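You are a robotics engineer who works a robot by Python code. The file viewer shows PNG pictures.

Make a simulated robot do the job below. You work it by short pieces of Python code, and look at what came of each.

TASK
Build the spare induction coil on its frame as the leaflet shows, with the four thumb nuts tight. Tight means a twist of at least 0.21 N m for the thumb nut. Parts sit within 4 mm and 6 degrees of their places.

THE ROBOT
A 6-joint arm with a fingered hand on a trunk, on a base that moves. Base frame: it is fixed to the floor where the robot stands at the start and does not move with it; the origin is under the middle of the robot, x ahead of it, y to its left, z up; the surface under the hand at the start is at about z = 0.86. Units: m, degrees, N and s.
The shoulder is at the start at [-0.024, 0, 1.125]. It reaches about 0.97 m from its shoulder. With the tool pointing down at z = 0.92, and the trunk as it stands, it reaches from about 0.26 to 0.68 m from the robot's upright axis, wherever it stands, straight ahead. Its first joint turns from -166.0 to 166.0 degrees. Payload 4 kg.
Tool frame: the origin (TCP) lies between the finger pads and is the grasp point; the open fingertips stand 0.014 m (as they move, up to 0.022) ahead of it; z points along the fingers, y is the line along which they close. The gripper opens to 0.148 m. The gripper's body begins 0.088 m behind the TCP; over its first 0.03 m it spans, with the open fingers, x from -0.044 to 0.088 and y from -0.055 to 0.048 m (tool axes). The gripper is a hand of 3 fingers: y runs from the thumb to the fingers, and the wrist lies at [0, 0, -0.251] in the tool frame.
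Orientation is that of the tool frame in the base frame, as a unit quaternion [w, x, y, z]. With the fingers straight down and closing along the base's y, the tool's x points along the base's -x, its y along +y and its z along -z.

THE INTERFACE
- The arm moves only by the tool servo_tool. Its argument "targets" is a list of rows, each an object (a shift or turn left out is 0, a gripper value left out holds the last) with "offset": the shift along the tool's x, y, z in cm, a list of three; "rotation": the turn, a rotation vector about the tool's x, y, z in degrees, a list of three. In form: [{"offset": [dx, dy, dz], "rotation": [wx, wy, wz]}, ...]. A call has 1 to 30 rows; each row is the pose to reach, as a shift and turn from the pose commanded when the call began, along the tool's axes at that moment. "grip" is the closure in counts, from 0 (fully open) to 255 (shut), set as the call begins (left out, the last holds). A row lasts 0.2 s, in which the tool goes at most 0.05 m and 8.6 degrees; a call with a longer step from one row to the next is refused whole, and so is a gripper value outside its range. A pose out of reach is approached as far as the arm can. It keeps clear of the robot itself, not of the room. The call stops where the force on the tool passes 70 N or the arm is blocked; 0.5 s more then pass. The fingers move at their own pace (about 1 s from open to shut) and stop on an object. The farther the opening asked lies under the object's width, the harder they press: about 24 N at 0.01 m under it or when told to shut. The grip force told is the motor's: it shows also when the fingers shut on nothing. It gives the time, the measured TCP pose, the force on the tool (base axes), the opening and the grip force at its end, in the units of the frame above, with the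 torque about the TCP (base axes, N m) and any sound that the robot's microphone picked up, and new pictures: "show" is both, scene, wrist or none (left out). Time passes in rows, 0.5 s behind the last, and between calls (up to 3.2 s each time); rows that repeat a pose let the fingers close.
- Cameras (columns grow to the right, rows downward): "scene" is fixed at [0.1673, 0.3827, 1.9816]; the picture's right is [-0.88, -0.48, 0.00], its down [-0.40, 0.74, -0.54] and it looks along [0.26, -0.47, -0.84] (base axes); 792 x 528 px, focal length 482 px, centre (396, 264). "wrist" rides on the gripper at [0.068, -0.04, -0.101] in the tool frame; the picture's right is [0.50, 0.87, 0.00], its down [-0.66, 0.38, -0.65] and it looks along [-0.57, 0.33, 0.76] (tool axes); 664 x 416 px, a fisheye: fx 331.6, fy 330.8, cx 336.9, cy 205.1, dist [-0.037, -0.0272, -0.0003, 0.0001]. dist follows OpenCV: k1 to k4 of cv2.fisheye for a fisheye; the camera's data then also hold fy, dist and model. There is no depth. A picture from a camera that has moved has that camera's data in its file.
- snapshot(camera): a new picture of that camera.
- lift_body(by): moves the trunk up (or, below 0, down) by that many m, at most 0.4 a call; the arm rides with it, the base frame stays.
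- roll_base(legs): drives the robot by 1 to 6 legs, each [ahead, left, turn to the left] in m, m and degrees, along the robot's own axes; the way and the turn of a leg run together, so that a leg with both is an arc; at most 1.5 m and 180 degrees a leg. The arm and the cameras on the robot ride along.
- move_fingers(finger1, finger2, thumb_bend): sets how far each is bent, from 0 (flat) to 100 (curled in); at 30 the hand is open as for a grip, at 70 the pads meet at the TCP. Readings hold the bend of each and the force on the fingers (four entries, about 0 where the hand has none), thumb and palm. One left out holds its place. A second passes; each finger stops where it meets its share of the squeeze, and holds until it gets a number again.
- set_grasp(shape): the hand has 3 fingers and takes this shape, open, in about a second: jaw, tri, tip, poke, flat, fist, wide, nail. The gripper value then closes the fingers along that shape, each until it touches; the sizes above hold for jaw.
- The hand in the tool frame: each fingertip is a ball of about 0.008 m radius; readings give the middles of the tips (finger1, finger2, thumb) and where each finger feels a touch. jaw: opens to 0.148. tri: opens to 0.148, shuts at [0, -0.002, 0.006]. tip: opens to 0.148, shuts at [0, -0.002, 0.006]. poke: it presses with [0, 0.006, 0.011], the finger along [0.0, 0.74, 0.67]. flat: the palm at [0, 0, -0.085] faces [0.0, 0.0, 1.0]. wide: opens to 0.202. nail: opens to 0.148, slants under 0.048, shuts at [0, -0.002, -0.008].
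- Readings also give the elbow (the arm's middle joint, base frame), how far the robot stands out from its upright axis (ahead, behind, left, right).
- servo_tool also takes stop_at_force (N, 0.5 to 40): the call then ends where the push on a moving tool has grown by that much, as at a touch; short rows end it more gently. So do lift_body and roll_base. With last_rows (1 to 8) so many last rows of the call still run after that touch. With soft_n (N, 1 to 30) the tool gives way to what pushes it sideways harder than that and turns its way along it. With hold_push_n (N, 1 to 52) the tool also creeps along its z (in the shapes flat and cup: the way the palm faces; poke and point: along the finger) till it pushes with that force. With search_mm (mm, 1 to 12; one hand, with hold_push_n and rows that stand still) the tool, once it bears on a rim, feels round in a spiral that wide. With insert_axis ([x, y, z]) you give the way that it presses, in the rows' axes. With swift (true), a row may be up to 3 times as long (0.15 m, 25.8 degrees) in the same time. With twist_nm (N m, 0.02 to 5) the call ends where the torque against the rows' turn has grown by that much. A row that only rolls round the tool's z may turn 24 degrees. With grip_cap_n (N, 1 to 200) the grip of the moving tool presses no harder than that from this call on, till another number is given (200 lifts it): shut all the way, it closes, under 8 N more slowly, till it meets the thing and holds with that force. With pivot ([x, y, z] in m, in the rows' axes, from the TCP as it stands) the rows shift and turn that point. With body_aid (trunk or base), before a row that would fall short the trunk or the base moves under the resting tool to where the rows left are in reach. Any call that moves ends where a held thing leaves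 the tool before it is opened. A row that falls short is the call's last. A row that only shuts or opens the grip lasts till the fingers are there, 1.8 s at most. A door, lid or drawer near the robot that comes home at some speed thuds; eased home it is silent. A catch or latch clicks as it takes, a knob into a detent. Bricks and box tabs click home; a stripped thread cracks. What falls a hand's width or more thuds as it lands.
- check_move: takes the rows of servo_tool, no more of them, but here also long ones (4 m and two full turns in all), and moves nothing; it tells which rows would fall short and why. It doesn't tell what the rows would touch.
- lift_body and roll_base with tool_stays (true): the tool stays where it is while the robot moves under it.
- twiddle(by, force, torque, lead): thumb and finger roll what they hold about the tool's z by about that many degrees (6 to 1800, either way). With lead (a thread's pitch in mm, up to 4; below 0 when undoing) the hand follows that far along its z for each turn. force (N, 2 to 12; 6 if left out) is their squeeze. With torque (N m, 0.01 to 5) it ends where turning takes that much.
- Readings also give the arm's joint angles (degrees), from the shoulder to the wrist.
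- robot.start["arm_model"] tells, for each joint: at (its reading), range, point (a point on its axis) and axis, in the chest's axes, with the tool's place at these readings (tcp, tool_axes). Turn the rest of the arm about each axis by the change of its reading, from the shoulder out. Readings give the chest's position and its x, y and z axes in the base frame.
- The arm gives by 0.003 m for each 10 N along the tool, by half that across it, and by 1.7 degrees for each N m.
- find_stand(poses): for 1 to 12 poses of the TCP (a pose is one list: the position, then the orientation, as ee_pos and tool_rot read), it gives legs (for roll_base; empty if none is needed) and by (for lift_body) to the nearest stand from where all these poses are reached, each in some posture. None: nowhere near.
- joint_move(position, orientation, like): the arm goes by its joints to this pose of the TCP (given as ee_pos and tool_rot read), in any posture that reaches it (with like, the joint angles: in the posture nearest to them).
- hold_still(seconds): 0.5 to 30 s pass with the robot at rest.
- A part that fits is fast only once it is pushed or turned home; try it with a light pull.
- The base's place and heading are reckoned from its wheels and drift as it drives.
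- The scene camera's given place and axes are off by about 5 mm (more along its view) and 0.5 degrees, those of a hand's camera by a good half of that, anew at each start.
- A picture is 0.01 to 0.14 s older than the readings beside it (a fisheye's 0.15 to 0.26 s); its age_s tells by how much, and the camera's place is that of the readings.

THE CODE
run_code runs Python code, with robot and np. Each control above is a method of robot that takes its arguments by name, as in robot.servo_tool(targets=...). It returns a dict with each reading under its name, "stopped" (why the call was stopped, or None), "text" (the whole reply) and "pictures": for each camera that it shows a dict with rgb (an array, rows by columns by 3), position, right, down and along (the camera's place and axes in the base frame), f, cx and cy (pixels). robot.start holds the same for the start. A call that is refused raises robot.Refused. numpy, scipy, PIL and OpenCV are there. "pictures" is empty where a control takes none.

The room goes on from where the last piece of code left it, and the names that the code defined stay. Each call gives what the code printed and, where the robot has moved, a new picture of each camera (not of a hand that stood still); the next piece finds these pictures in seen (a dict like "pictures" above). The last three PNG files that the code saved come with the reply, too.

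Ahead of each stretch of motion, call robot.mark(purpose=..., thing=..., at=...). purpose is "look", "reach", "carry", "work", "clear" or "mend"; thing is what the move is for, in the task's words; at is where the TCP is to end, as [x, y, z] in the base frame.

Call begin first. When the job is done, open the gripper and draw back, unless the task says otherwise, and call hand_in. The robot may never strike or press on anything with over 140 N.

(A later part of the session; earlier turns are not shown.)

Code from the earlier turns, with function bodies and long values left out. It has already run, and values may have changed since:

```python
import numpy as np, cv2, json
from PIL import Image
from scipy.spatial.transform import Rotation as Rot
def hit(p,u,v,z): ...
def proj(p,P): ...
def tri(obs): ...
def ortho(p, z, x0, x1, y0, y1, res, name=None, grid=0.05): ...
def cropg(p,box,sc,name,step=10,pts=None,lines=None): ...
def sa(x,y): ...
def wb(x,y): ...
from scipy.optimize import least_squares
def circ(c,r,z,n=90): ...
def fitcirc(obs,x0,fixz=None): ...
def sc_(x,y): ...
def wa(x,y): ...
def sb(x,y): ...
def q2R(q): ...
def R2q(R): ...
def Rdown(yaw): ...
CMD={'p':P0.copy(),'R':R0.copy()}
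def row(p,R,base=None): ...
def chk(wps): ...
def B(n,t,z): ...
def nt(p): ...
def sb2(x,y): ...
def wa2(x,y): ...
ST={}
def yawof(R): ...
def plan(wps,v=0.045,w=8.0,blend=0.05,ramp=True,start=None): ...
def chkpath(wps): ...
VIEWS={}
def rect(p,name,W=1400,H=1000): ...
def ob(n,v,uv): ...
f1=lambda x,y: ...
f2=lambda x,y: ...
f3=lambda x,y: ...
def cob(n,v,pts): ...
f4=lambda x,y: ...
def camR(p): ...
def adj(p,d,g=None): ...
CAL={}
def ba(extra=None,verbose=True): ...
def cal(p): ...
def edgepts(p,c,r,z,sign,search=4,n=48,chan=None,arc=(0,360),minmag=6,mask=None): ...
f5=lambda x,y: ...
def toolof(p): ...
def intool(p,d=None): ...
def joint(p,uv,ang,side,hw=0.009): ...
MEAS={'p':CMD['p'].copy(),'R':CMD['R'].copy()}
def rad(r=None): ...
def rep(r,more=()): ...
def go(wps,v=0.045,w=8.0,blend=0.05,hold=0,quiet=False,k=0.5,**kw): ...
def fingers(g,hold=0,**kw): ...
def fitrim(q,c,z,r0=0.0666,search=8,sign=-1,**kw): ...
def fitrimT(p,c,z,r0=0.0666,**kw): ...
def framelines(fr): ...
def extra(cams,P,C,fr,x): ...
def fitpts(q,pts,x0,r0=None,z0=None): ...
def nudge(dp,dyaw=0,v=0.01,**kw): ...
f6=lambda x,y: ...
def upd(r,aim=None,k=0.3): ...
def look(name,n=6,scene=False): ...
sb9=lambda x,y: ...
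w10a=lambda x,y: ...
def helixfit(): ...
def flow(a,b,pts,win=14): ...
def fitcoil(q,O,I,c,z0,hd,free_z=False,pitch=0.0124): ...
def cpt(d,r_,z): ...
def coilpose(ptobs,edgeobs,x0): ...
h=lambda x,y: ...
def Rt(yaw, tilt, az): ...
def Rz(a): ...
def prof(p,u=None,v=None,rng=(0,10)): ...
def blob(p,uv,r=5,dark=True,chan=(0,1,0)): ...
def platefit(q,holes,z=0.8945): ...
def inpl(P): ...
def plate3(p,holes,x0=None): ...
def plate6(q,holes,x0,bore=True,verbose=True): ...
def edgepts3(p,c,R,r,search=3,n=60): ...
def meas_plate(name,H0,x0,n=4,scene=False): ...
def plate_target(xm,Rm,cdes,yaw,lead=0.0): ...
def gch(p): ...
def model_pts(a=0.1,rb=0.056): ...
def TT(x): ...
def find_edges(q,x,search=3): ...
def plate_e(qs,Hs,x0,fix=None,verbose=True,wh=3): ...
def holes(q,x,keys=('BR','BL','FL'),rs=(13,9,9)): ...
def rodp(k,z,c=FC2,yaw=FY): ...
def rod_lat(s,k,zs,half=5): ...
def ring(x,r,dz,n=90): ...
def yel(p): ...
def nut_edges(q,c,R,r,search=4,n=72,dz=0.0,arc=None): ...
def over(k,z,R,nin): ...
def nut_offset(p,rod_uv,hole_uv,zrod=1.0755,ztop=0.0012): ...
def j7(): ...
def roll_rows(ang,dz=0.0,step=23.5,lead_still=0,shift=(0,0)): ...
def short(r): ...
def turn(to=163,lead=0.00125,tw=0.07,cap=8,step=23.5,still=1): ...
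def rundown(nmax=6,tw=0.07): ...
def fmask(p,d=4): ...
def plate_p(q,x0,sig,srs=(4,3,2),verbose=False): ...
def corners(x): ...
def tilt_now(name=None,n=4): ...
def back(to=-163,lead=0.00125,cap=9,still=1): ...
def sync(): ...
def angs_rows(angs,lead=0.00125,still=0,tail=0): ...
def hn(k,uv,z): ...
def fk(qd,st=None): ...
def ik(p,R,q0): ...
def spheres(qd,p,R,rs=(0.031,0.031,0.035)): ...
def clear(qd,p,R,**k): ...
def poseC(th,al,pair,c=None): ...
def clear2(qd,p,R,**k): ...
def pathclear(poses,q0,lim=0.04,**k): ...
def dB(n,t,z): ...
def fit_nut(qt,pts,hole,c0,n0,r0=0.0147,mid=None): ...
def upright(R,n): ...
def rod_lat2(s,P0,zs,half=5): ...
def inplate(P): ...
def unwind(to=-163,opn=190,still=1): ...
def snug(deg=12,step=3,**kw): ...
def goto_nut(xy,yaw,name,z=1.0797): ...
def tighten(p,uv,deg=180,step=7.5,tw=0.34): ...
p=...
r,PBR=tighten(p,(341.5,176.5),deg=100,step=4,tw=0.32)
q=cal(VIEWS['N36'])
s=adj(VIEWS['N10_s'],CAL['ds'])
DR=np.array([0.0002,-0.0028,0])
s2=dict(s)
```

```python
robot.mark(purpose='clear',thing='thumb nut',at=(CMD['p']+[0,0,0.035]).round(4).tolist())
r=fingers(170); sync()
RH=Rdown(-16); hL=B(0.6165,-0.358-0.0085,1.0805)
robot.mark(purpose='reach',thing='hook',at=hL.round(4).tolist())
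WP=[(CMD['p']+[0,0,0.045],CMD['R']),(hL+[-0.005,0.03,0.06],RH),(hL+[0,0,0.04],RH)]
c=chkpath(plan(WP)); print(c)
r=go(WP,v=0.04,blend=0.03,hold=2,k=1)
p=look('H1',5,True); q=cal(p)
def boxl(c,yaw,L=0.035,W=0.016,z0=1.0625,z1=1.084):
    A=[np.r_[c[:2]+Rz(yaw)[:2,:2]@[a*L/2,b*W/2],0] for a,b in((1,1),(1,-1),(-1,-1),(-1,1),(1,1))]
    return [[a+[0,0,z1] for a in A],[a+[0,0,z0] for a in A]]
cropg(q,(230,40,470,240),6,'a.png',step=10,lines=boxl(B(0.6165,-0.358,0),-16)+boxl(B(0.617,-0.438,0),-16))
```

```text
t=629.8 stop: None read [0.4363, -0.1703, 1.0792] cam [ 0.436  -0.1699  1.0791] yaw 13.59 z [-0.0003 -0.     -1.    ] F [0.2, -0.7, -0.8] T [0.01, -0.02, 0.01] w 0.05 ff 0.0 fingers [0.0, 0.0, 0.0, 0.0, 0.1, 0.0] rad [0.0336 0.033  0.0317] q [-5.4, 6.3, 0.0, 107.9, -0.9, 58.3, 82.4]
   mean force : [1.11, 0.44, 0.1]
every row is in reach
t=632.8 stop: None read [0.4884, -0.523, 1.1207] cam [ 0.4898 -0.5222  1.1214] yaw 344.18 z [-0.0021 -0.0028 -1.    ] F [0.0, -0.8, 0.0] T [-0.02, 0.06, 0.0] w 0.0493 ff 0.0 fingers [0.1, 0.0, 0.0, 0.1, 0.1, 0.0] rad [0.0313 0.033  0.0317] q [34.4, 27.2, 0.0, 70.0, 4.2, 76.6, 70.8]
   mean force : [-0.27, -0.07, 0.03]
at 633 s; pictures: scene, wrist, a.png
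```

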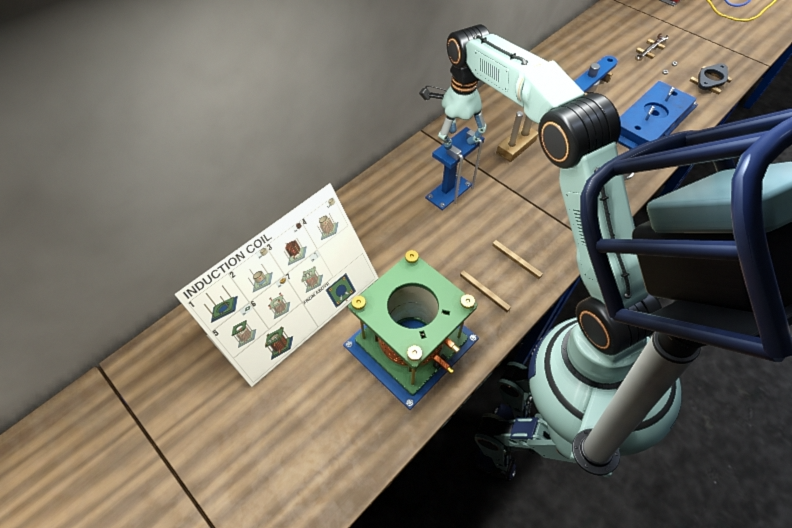

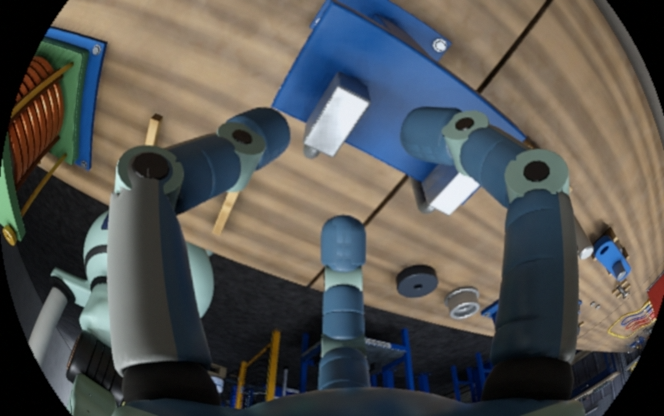

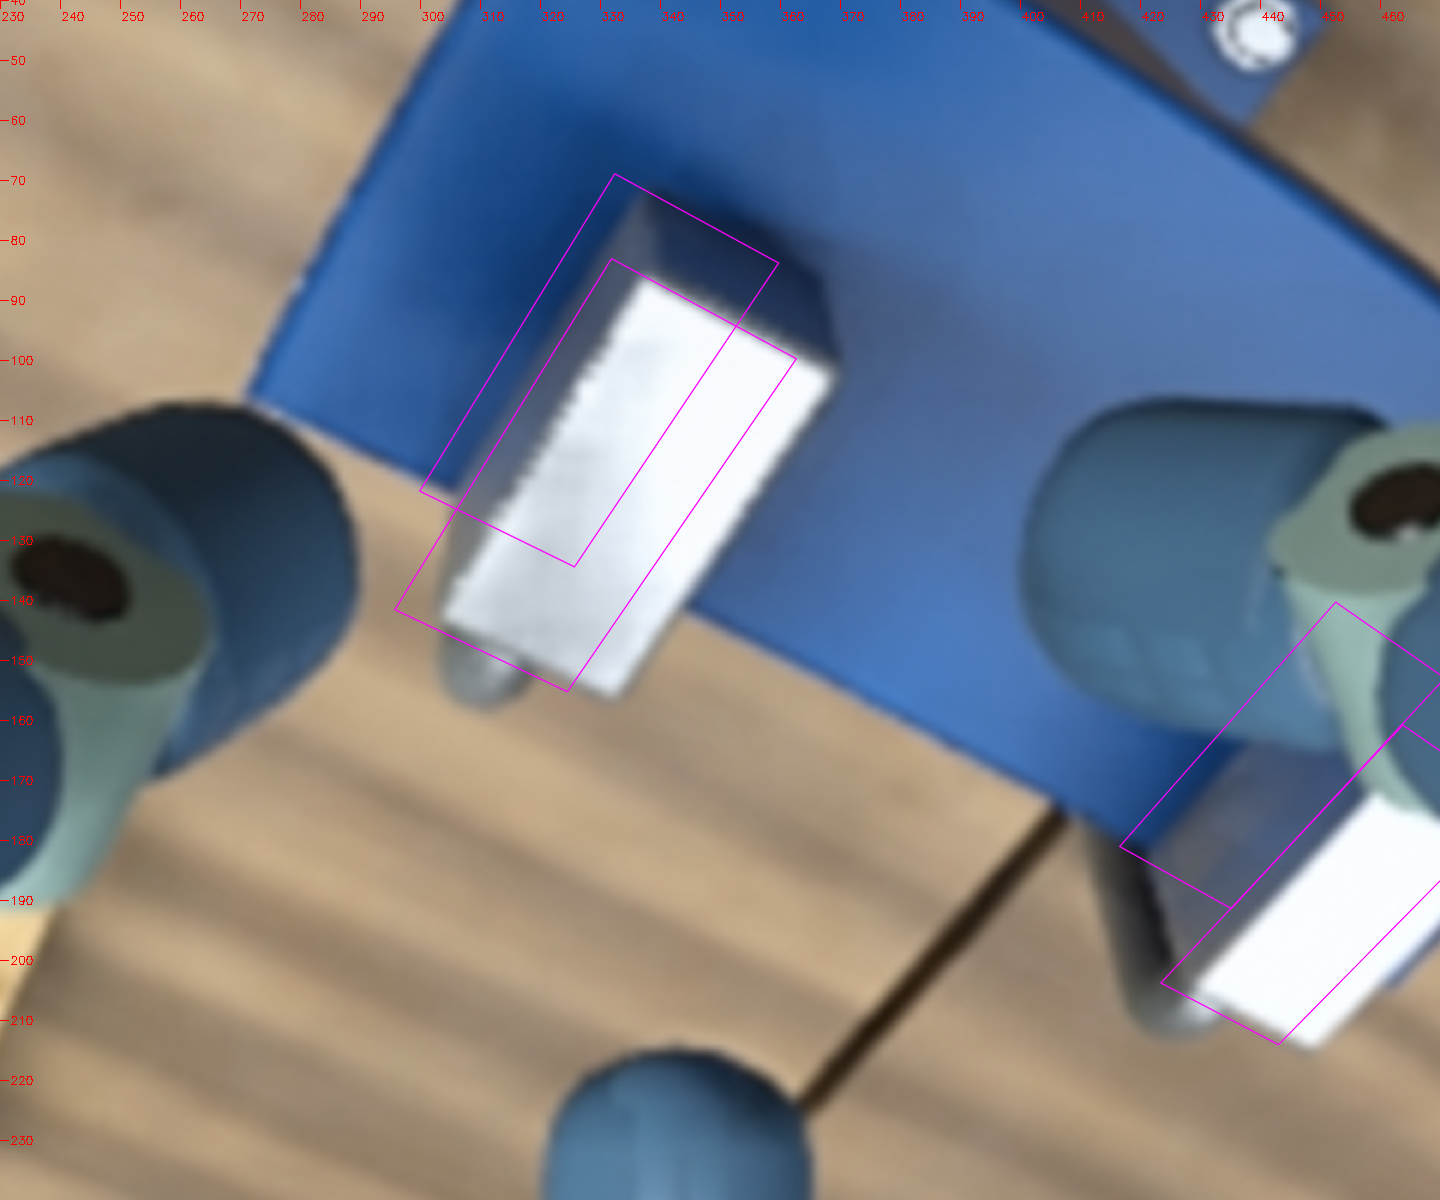

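```python
cs=[hit(q,*uv,1.084) for uv in [(336.8,85.5),(369.7,101.7),(332.5,157),(303,143.3)]]; print([np.round(nt(c)[:2],4) for c in cs], np.round(nt(hit(q,270.5,106,1.0625)),4))
cL=np.mean(cs,0); ax=(cs[0]+cs[1]-cs[2]-cs[3])/2; yL=np.degrees(np.arctan2(ax[1],ax[0])); print(np.round(cL,4),np.round(nt(cL),4),yL,np.linalg.norm(ax))
print('right block',[np.round(nt(hit(q,*uv,1.084))[:2],4) for uv in [(429,205),(449,215)]])
RH=Rdown(yL); hL=np.r_[cL[:2]+0.0085*RH[:2,1],1.0805]
r=go([(hL+[0,0,0.022],RH),(hL,RH)],v=0.012,blend=0.01,k=1)
r=fingers(255,hold=2,grip_cap_n=16); print(r['fingertips'])
p=look('H2',5); q=cal(p)
cropg(q,(260,90,420,250),8,'a.png',step=10,lines=boxl(cL,yL))
```

```text
[array([ 0.6341, -0.3525]), array([ 0.6348, -0.3693]), array([ 0.6001, -0.37  ]), array([ 0.5998, -0.3536])] [ 0.6    -0.3318  1.0625]
[ 0.4937 -0.5174  1.084 ] [ 0.6172 -0.3613  1.084 ] -14.525527959924949 0.03450385055920362
right block [array([ 0.6005, -0.4336]), array([ 0.6008, -0.4499])]
t=634.1 stop: None read [0.4924, -0.5258, 1.0789] cam [ 0.4925 -0.5257  1.0794] yaw 345.24 z [ 0.0054 -0.0001 -1.    ] F [-0.2, 0.3, 0.0] T [0.0, 0.02, 0.03] w 0.0493 ff 0.2 fingers [0.0, 0.1, 0.1, 0.1, 0.1, 0.0] rad [0.0313 0.033  0.0317] q [34.5, 29.0, 0.0, 73.9, 4.8, 70.7, 69.1]
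t=636.2 stop: None read [0.4919, -0.5263, 1.0791] cam [ 0.492  -0.5262  1.0797] yaw 345.25 z [ 0.0054 -0.0003 -1.    ] F [-1.3, -2.5, -0.8] T [-0.03, 0.0, -0.01] w 0.0184 ff 6.2 fingers [0.4, 2.1, 0.0, 0.0, 0.8, 0.0] rad [0.0134 0.0103 0.0253] q [34.5, 29.0, 0.0, 73.9, 4.7, 70.7, 69.0]
   mean force : [-0.02, -0.3, 0.28]
   touch : [[0.0115, -0.0008, 0.0063], [-0.0091, -0.0004, 0.0082], [0.0002, -0.0176, 0.0063]]
[[0.0114, 0.0071, 0.0064], [-0.0087, 0.0055, 0.008], [-0.0003, -0.0253, 0.0058]]
at 636 s; pictures: scene, wrist, a.png
```

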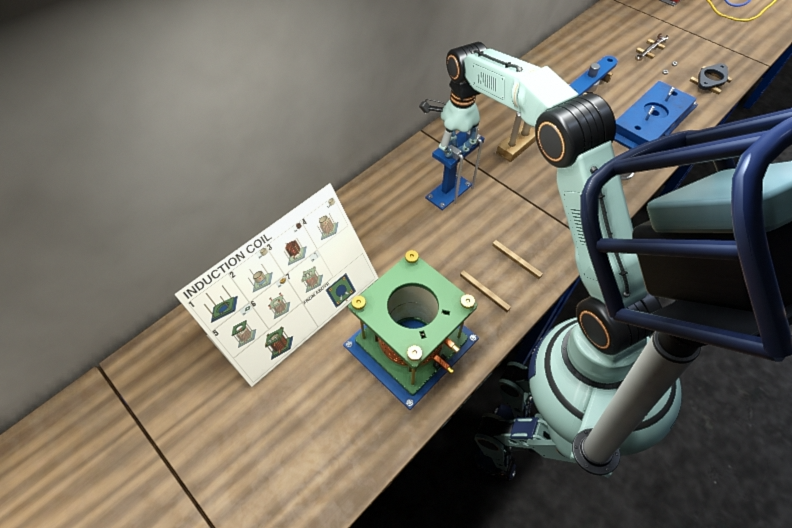

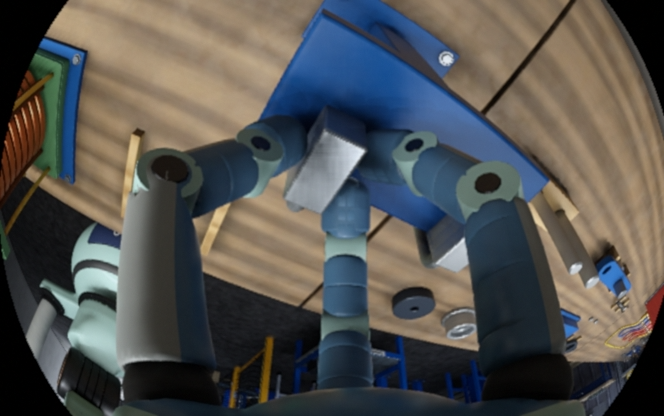

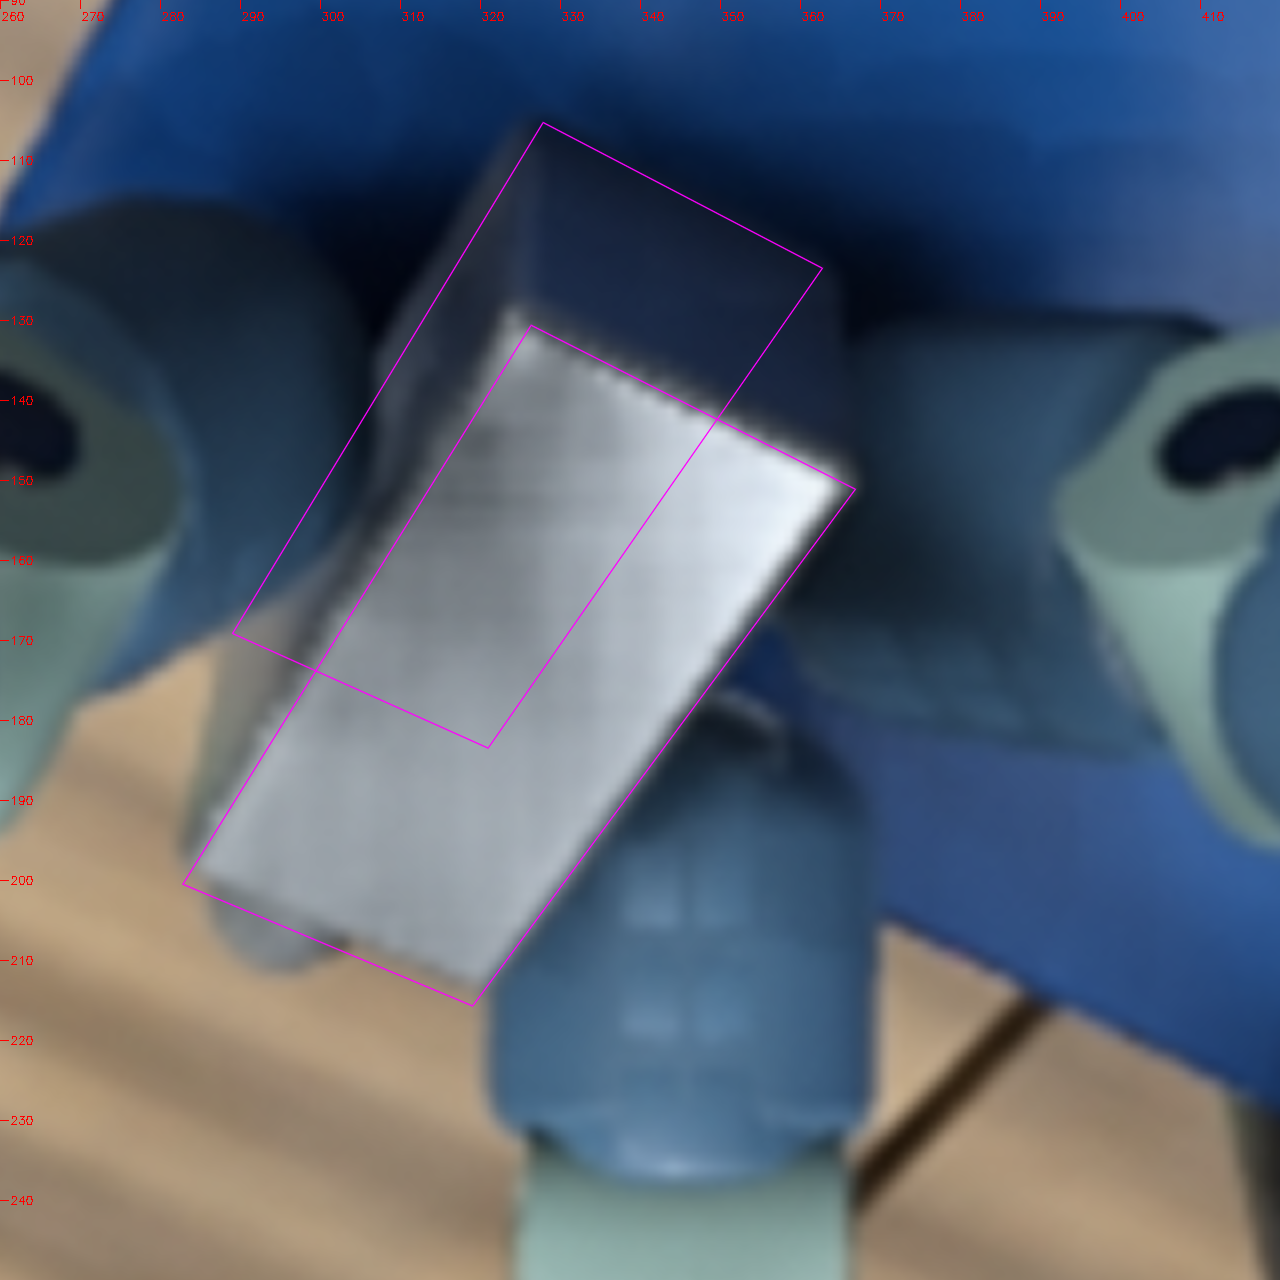

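```python
r=fingers(255,hold=2); print(r['fingertips'])
p=look('H3',5); q=cal(p)
cropg(q,(260,90,420,250),8,'a.png',step=10,lines=boxl(cL,yL))
```

```text
t=637.0 stop: None read [0.4924, -0.5258, 1.0787] cam [ 0.4925 -0.5258  1.0793] yaw 345.24 z [ 0.0065 -0.0003 -1.    ] F [-0.5, -1.0, -0.6] T [0.03, -0.02, 0.01] w 0.0183 ff 16.0 fingers [0.0, 15.3, 0.0, 0.1, 14.7, 0.0] rad [0.0088 0.0068 0.0228] q [34.5, 29.0, 0.0, 74.0, 4.8, 70.6, 69.1]
   mean force : [-0.5, -0.53, -0.36]
   touch : [None, [-0.0021, 0.0016, 0.0054], [-0.0001, -0.0181, 0.0065]]
[[0.0071, 0.0052, 0.0038], [-0.0039, 0.0056, 0.0057], [0.0002, -0.0228, 0.006]]
at 637 s; pictures: scene, wrist, a.png
```

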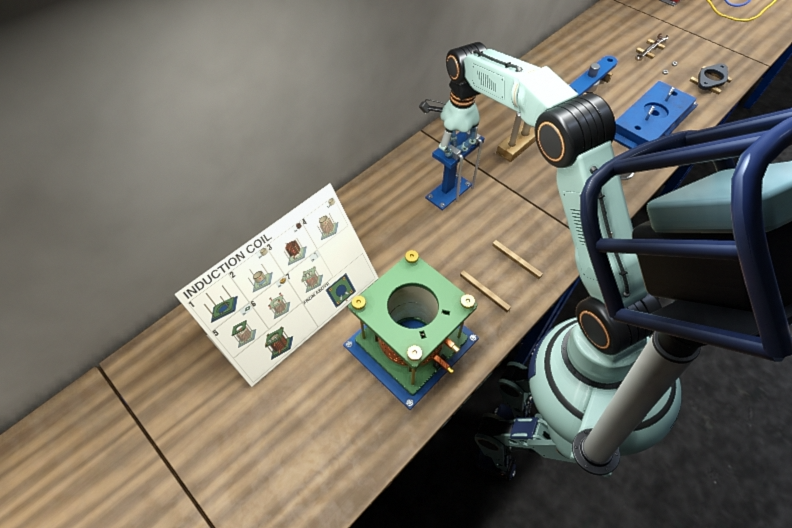

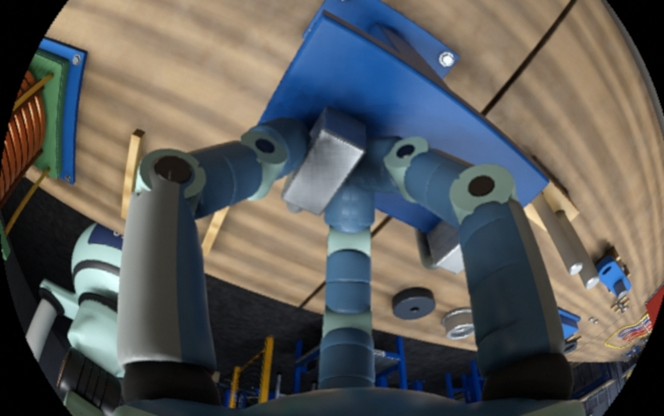

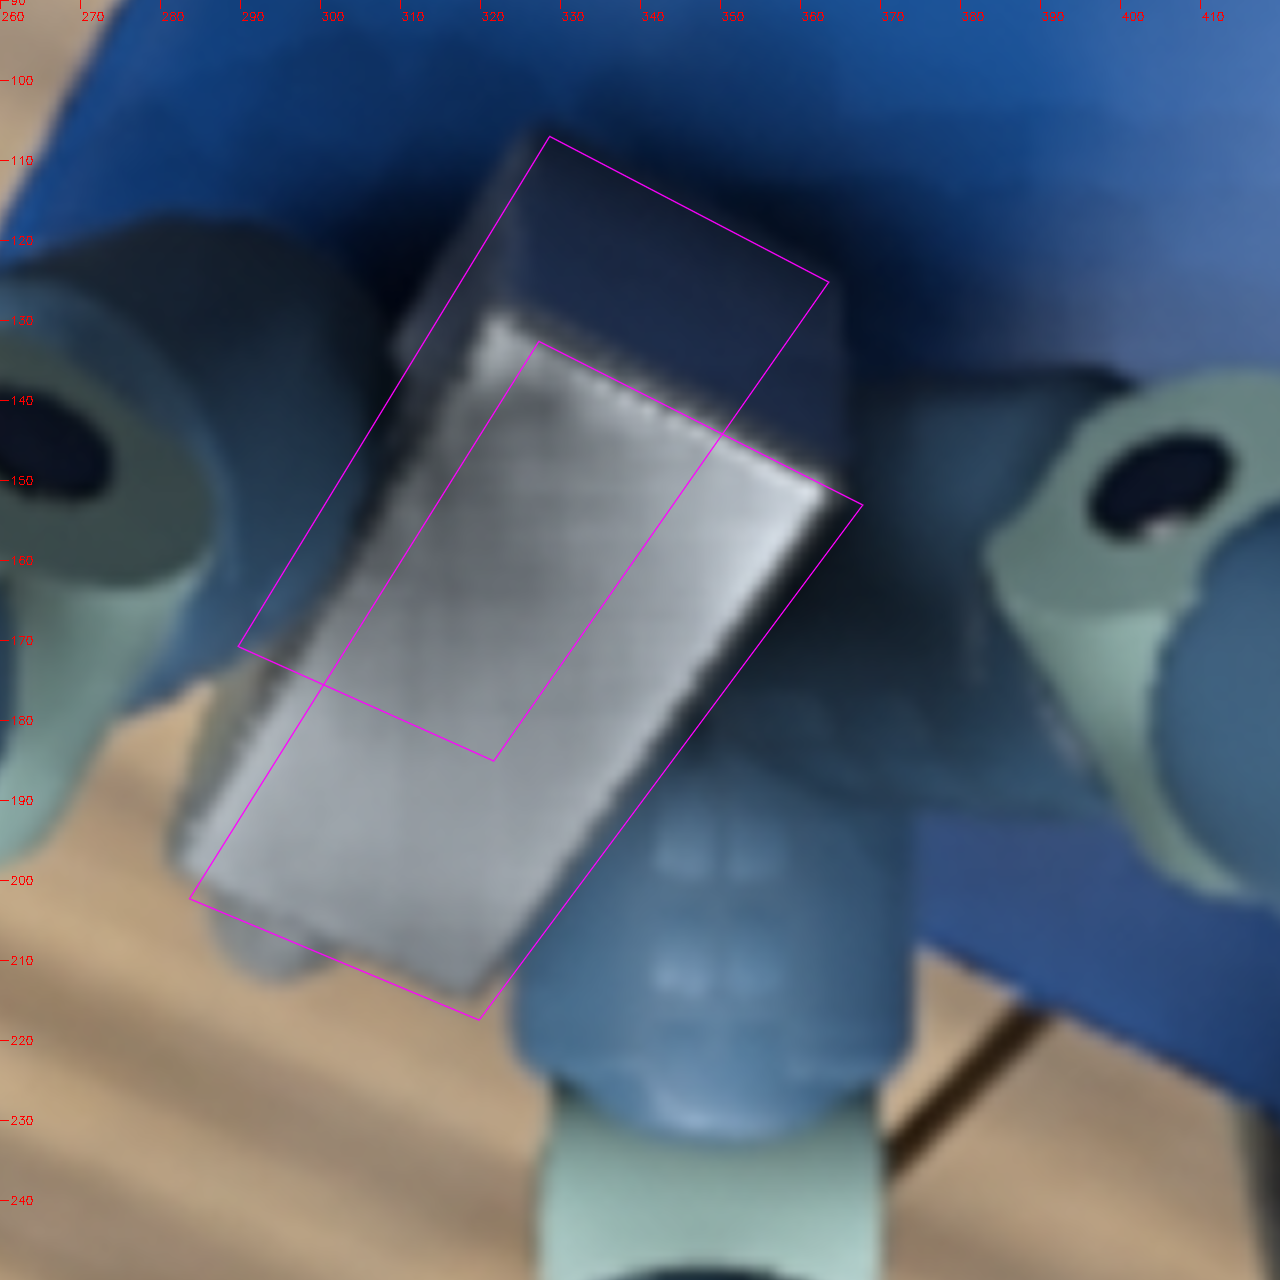

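```python
robot.mark(purpose='carry',thing='hook',at=[0.305,-0.08,1.081])
sync(); pG=MEAS['p'].copy(); RG=MEAS['R'].copy()
r=go([(pG+[0,0,0.022],RG)],v=0.005,k=0,stop_at_force=8)
if not r['stopped']:
    r=go([(pG+dB(-0.01,0.004,0.04),RG),(pG+dB(-0.045,0.015,0.06),RG)],v=0.015,hold=2,k=1); print(r['fingertips'])
p=look('H4',5,True); q=cal(p)
cropg(q,(260,0,440,250),6,'a.png',step=10)
s=adj(VIEWS['H4_s'],CAL['ds']); cropg(s,(420,110,500,210),11,'b.png',step=10)
```

```text
t=638.7 stop: None read [0.4932, -0.5258, 1.1023] cam [ 0.4935 -0.5249  1.1027] yaw 345.23 z [ 0.0071 -0.     -1.    ] F [0.0, -0.9, -1.9] T [0.0, 0.0, 0.0] w 0.0188 ff 16.2 fingers [0.0, 0.0, 0.0, 0.0, 15.6, 0.0] rad [0.0084 0.0068 0.0228] q [34.6, 28.3, 0.0, 71.3, 4.7, 73.9, 69.2]
   touch : [None, None, [-0.0006, -0.0179, 0.0049]]
t=640.4 stop: None read [0.4543, -0.4998, 1.1412] cam [ 0.455  -0.5     1.1407] yaw 345.20 z [ 0.007  -0.0004 -1.    ] F [-0.1, 0.7, -3.0] T [-0.02, -0.02, -0.01] w 0.0188 ff 15.9 fingers [0.1, 0.1, 0.1, 0.0, 15.7, 0.0] rad [0.0084 0.0068 0.0228] q [35.0, 19.5, 0.0, 79.4, 4.7, 74.6, 68.9]
   mean force : [-0.12, 0.04, -1.93]
   touch : [None, None, [-0.0004, -0.0183, 0.005]]
[[0.0064, 0.0054, 0.0039], [-0.0039, 0.0056, 0.0057], [0.0002, -0.0228, 0.006]]
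at 640 s; pictures: scene, wrist, a.png, b.png
```

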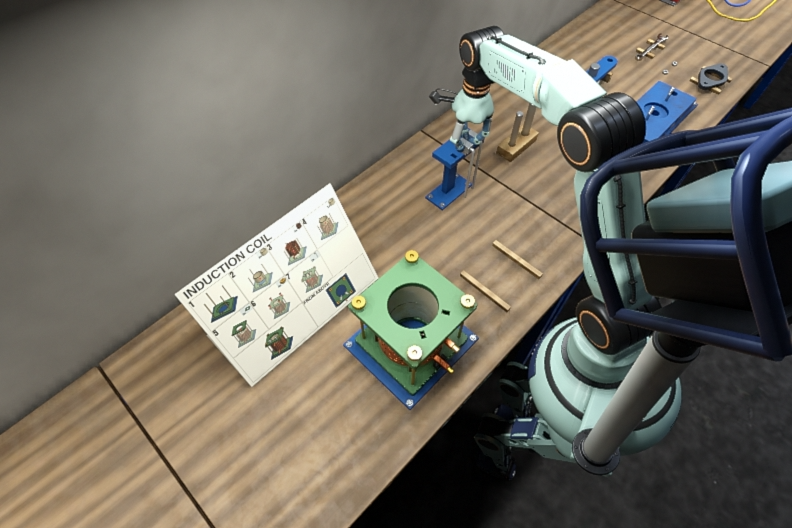

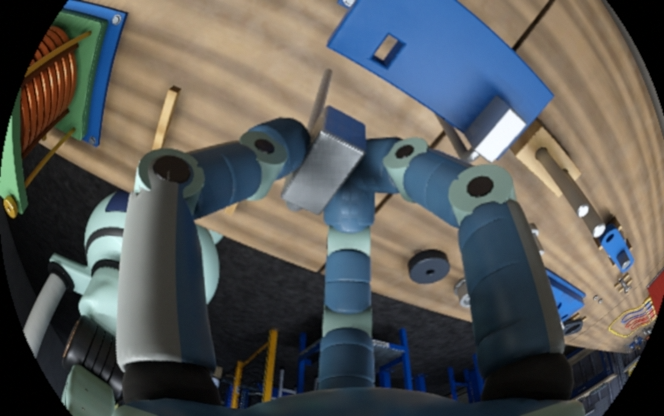

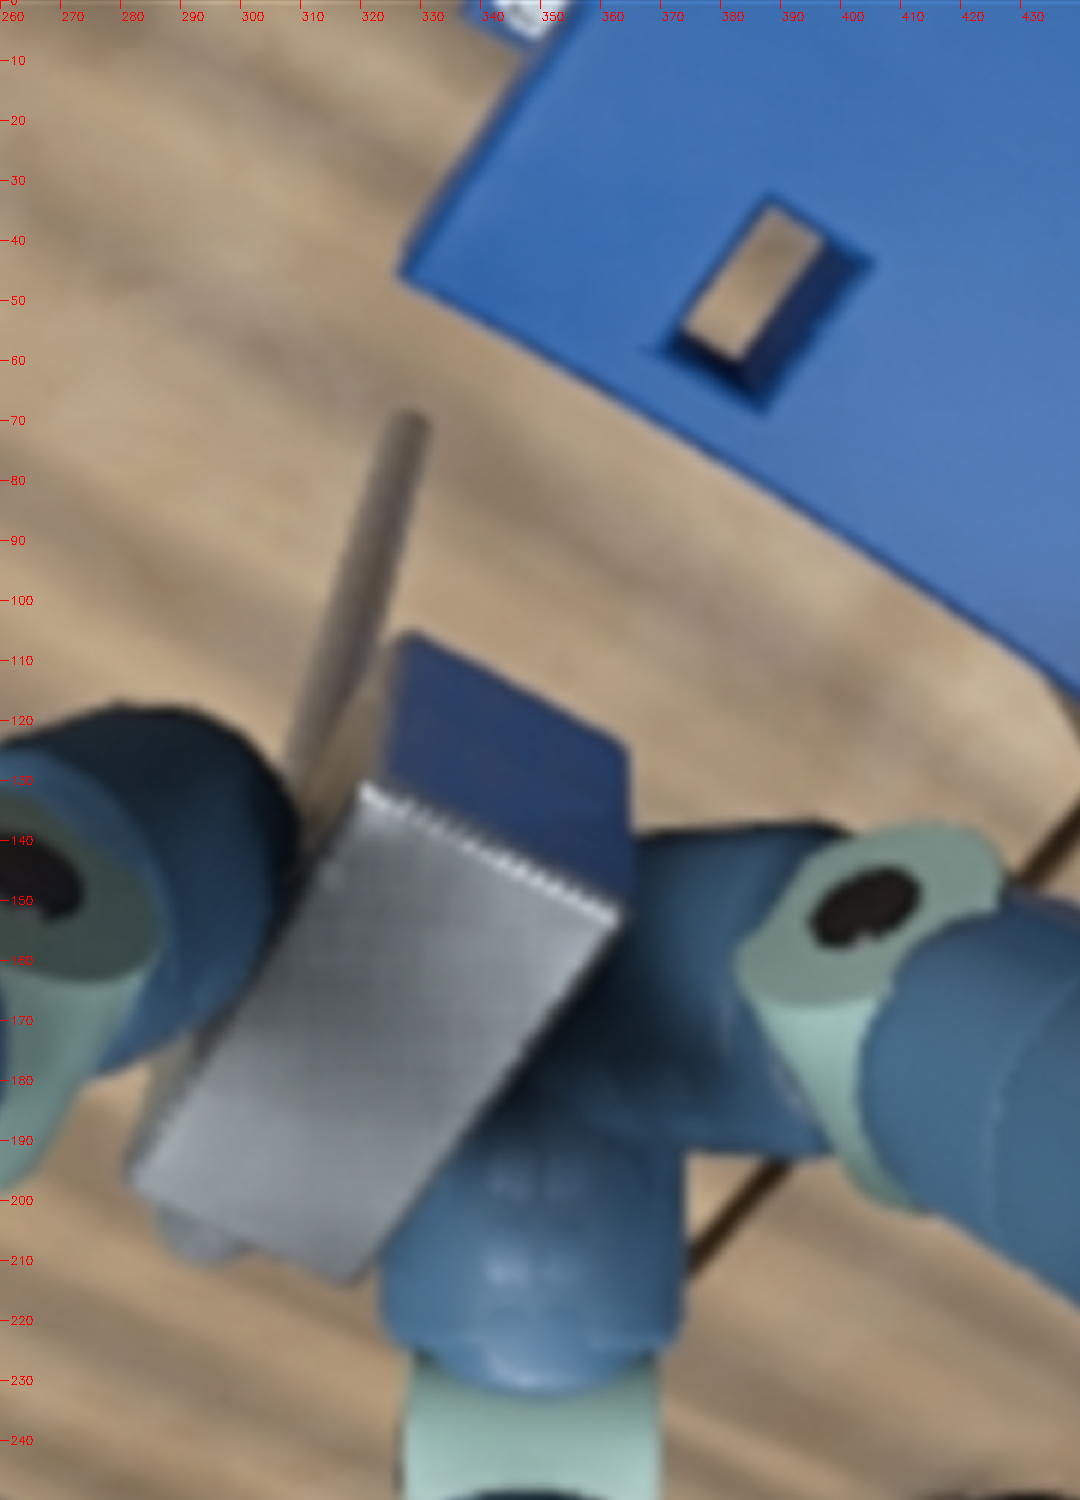

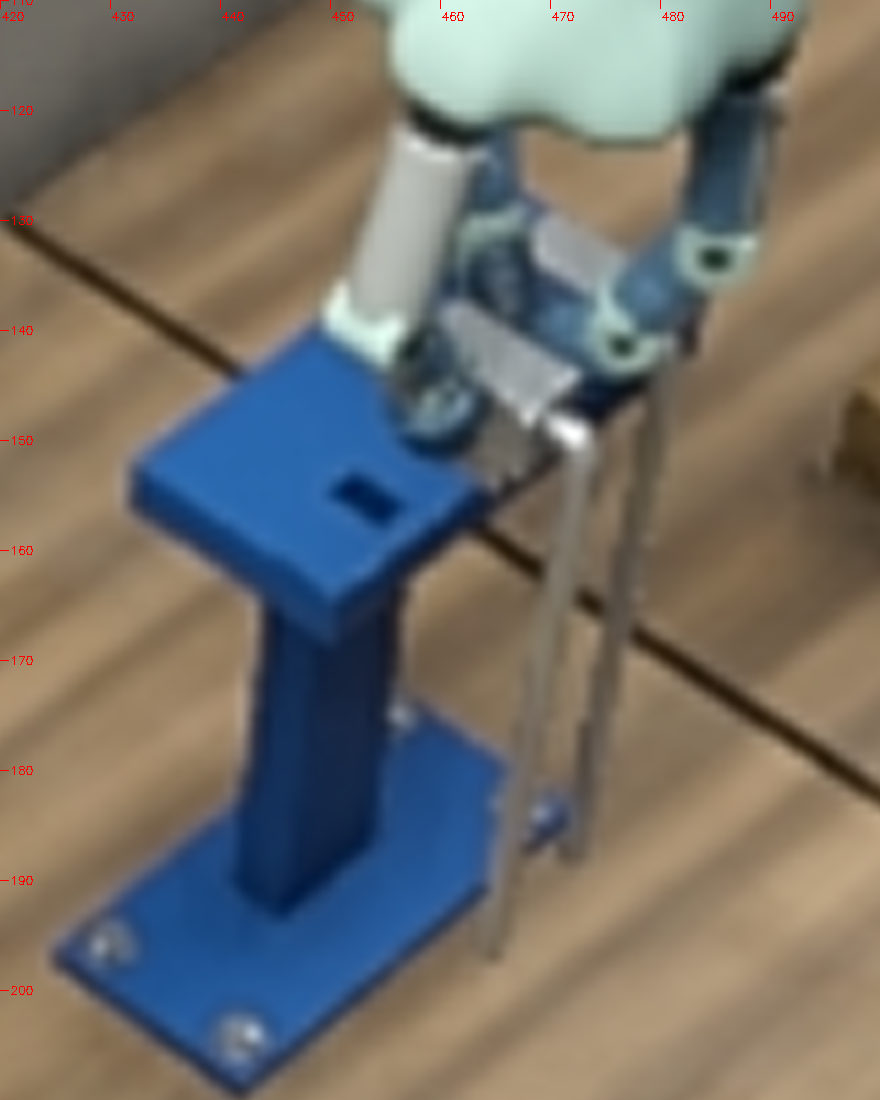

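```python
sl=[hit(q,*uv,1.0625) for uv in [(388,31.5),(406.5,43.5),(387,69.5),(367.5,58.5)]]; cn=hit(q,326,46,1.0625)
print([np.round(nt(c)[:2],4) for c in sl],'slot',np.round(nt(np.mean(sl,0)),4),'corner',np.round(nt(cn),4),'rel',np.round(nt(np.mean(sl,0))-nt(cn),4))
HM={'tBL':(0.01725,0.008,0.0215),'tBR':(0.01725,-0.008,0.0215),'tFR':(-0.01725,-0.008,0.0215),'tFL':(-0.01725,0.008,0.0215),'bBL':(0.01725,0.008,0),'bBR':(0.01725,-0.008,0),'tip':(-0.0285,0,-0.170)}
def fit_hook(p,obs,x0=None,sobs=None):
    qt=intool(p); A=np.array([HM[k] for k in obs]); U=np.array([obs[k] for k in obs],float); F=np.diag([1,-1,-1.])
    def Rh(x): return F@Rot.from_euler('zyx',x[3:],degrees=True).as_matrix()
    def f(x):
        res=list((proj(qt,x[:3]+A@Rh(x).T)-U).ravel())
        if sobs:
            for k,uv in sobs[1].items(): res+=list(proj(sobs[0],p['tp']+p['tR']@(x[:3]+Rh(x)@np.array(HM[k])))-uv)
        return res
    o=least_squares(f,[0,-0.009,0.017,0,0,0] if x0 is None else x0,x_scale=[.001,.001,.001,1,1,1]); print(np.round(o.x,4),np.round(o.fun,1))
    return o.x[:3],Rh(o.x)
print('seated'); fit_hook(VIEWS['H2'],dict(tBL=(324,129),tBR=(366,149.7),tFR=(319.5,214),tFL=(283,198.3),bBL=(326,104.5),bBR=(364.5,122.5)))
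fit_hook(VIEWS['H3'],dict(tBL=(321.5,129),tBR=(364,150.7),tFR=(319,215),tFL=(281,198),bBL=(327,105.5),bBR=(364.5,123.5)))
print('held'); oH=dict(tBL=(320.5,130.5),tBR=(363.8,151.8),tFR=(318.5,215),tFL=(281,197.5),bBL=(327.3,104.3),bBR=(364.7,123.5),tip=(328.5,71))
hc,hR=fit_hook(p,oH)
s2=dict(s); s2['position']=s['position']+np.array([0.0005,-0.0055,0])
print(np.round(proj(s2,p['tp']+p['tR']@(hc+hR@np.array(HM['tip']))),1),np.round(proj(s2,p['tp']+p['tR']@(hc+hR@np.array([-0.0285,0,0.014]))),1))
```

```text
[array([ 0.6248, -0.354 ]), array([ 0.6249, -0.3665]), array([ 0.6056, -0.3665]), array([ 0.605 , -0.3537])] slot [ 0.6151 -0.3602  1.0625] corner [ 0.5993 -0.3304  1.0625] rel [ 0.0158 -0.0298  0.    ]
seated
[ 0.0003 -0.0089  0.0168  1.4307 -0.4172 -1.7144] [ 0.   0.1 -0.5 -0.   0.2  0.3 -0.   0.4  1.6 -0.5 -1.3 -0.3]
[ 0.0002 -0.0086  0.0164  1.8527 -0.9809 -4.244 ] [ 0.2  0.1 -0.5 -0.2 -0.7  0.2  0.7  0.6  1.  -0.7 -0.7 -0. ]
held
[ 0.0009 -0.0092  0.0159  1.4061 -2.7104 -2.7792] [ 1.1  0.2 -0.2  0.2 -0.6 -0.4  0.2  1.   0.3 -0.4 -1.1 -0.8  0.4  0.1]
[464.7 195.6] [474.1 150.2]
at 640 s; pictures: none, as the robot has not moved
```

```python
PC4=np.array([0.3781,-0.0686]); PY4=-15.8
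def slot_frame(side,c=None,yaw=None):
    h=(PY4 if yaw is None else yaw)+180+(-30 if side=='L' else 30); c=PC4 if c is None else c
    return np.r_[c+0.072*np.array([np.cos(np.radians(h)),np.sin(np.radians(h))]),1.0621],h
def tool_for(sc,h,dz,hc,hR,inward=0.0):
    Rd=Rz(h); R=Rd@hR.T; return sc+Rd@np.array([0.0014-inward,0,dz])-R@hc,R
sc,h=slot_frame('L'); print(np.round(sc,4),h)
pa,Ra=tool_for(sc,h,0.22,hc,hR,0.022); pb,_=tool_for(sc,h,0.13,hc,hR,0.016); pc_,_=tool_for(sc,h,0.045,hc,hR,0.0)
y0=yawof(CMD['R'])
WP=[(np.array([0.42,-0.40,1.24]),Rdown(y0+35)),(np.array([0.385,-0.22,1.315]),Rdown(y0+95)),(pa+[0,0,0.012],Ra),(pb,Ra),(pc_,Ra)]
ps=plan(WP,v=0.035,w=8,blend=0.035); c=chkpath(ps); print(c,len(ps))
tipsW=np.array([p_+R_@(hc+hR@np.array(HM['tip'])) for p_,R_ in ps])
print([(round(float(np.linalg.norm(t[:2]-PC4)),3),round(float(t[2]),3)) for t in tipsW])
qs=pathclear(ps,ST['joint angles'],lim=0.03,rs=(.008,.008,.023)); print(np.round(qs[::4]).astype(int))
```

```text
[ 0.3279 -0.017   1.0621] 134.2
every row is in reach 25
[(0.419, 0.966), (0.398, 0.989), (0.377, 1.011), (0.356, 1.034), (0.335, 1.052), (0.314, 1.065), (0.292, 1.075), (0.27, 1.084), (0.248, 1.094), (0.226, 1.104), (0.203, 1.114), (0.179, 1.123), (0.154, 1.127), (0.127, 1.127), (0.099, 1.127), (0.071, 1.126), (0.044, 1.125), (0.019, 1.125), (0.017, 1.116), (0.025, 1.09), (0.027, 1.056), (0.03, 1.021), (0.036, 0.987), (0.042, 0.952), (0.045, 0.937)]
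{} 25
[[ 34  17   0  80   5  76  66]
 [ 26   5   0  83   3  85  42]
 [ 15  -3   0  85   2  90  23]
 [ -2  -6   0  84  -1  95   7]
 [-24  -5   0  84  -5  96  -3]
 [-34  -3   0  94  -7  85  -8]
 [-36   0   0 110  -8  66  -4]]
at 640 s; pictures: scene, wrist
```

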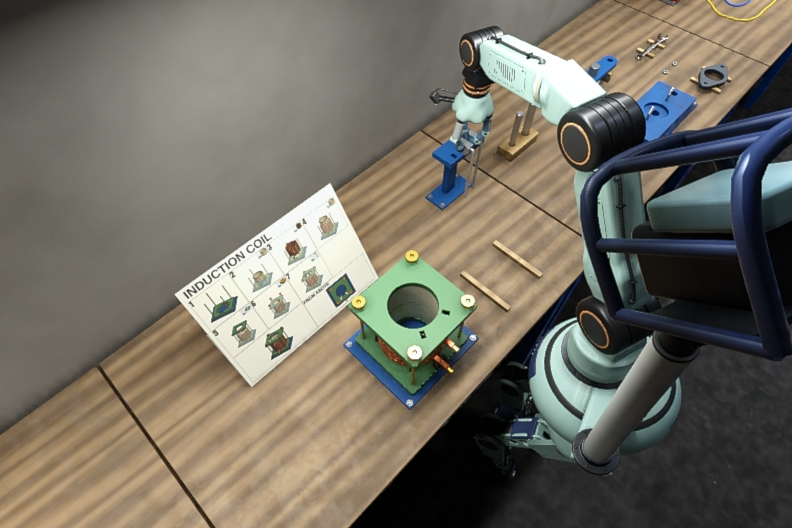

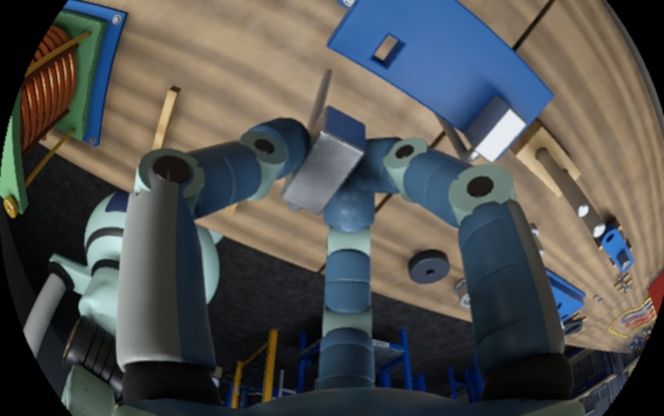

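```python
robot.mark(purpose='carry',thing='hook',at=tool_for(sc,h,0,hc,hR)[0].round(4).tolist())
r=go(WP[:2]+[(pa,Ra)],v=0.03,w=8,blend=0.04,hold=2,k=1); print(r['fingertips'])
p=look('H5',4,True); q=cal(p)
def hookpts(p,hc,hR): return [p['tp']+p['tR']@(hc+hR@np.array(v)) for v in HM.values()]
cropg(q,(240,0,440,250),6,'a.png',step=10,pts=hookpts(p,hc,hR))
```

```text
t=644.9 stop: None read [0.349, -0.0241, 1.2992] cam [ 0.3489 -0.0238  1.2993] yaw 133.13 z [-0.0097 -0.0687 -0.9976] F [0.3, 1.0, -2.4] T [0.06, -0.02, 0.02] w 0.0187 ff 16.3 fingers [0.0, 0.0, 0.1, 0.0, 15.1, 0.1] rad [0.0084 0.0068 0.0228] q [-34.4, -2.3, 0.0, 83.2, -7.3, 95.4, -9.1]
   mean force : [0.54, 0.15, -1.96]
   touch : [None, None, [0.0, -0.0185, 0.0053]]
[[0.0064, 0.0054, 0.0039], [-0.0039, 0.0056, 0.0057], [0.0002, -0.0228, 0.006]]
at 645 s; pictures: scene, wrist, a.png
```

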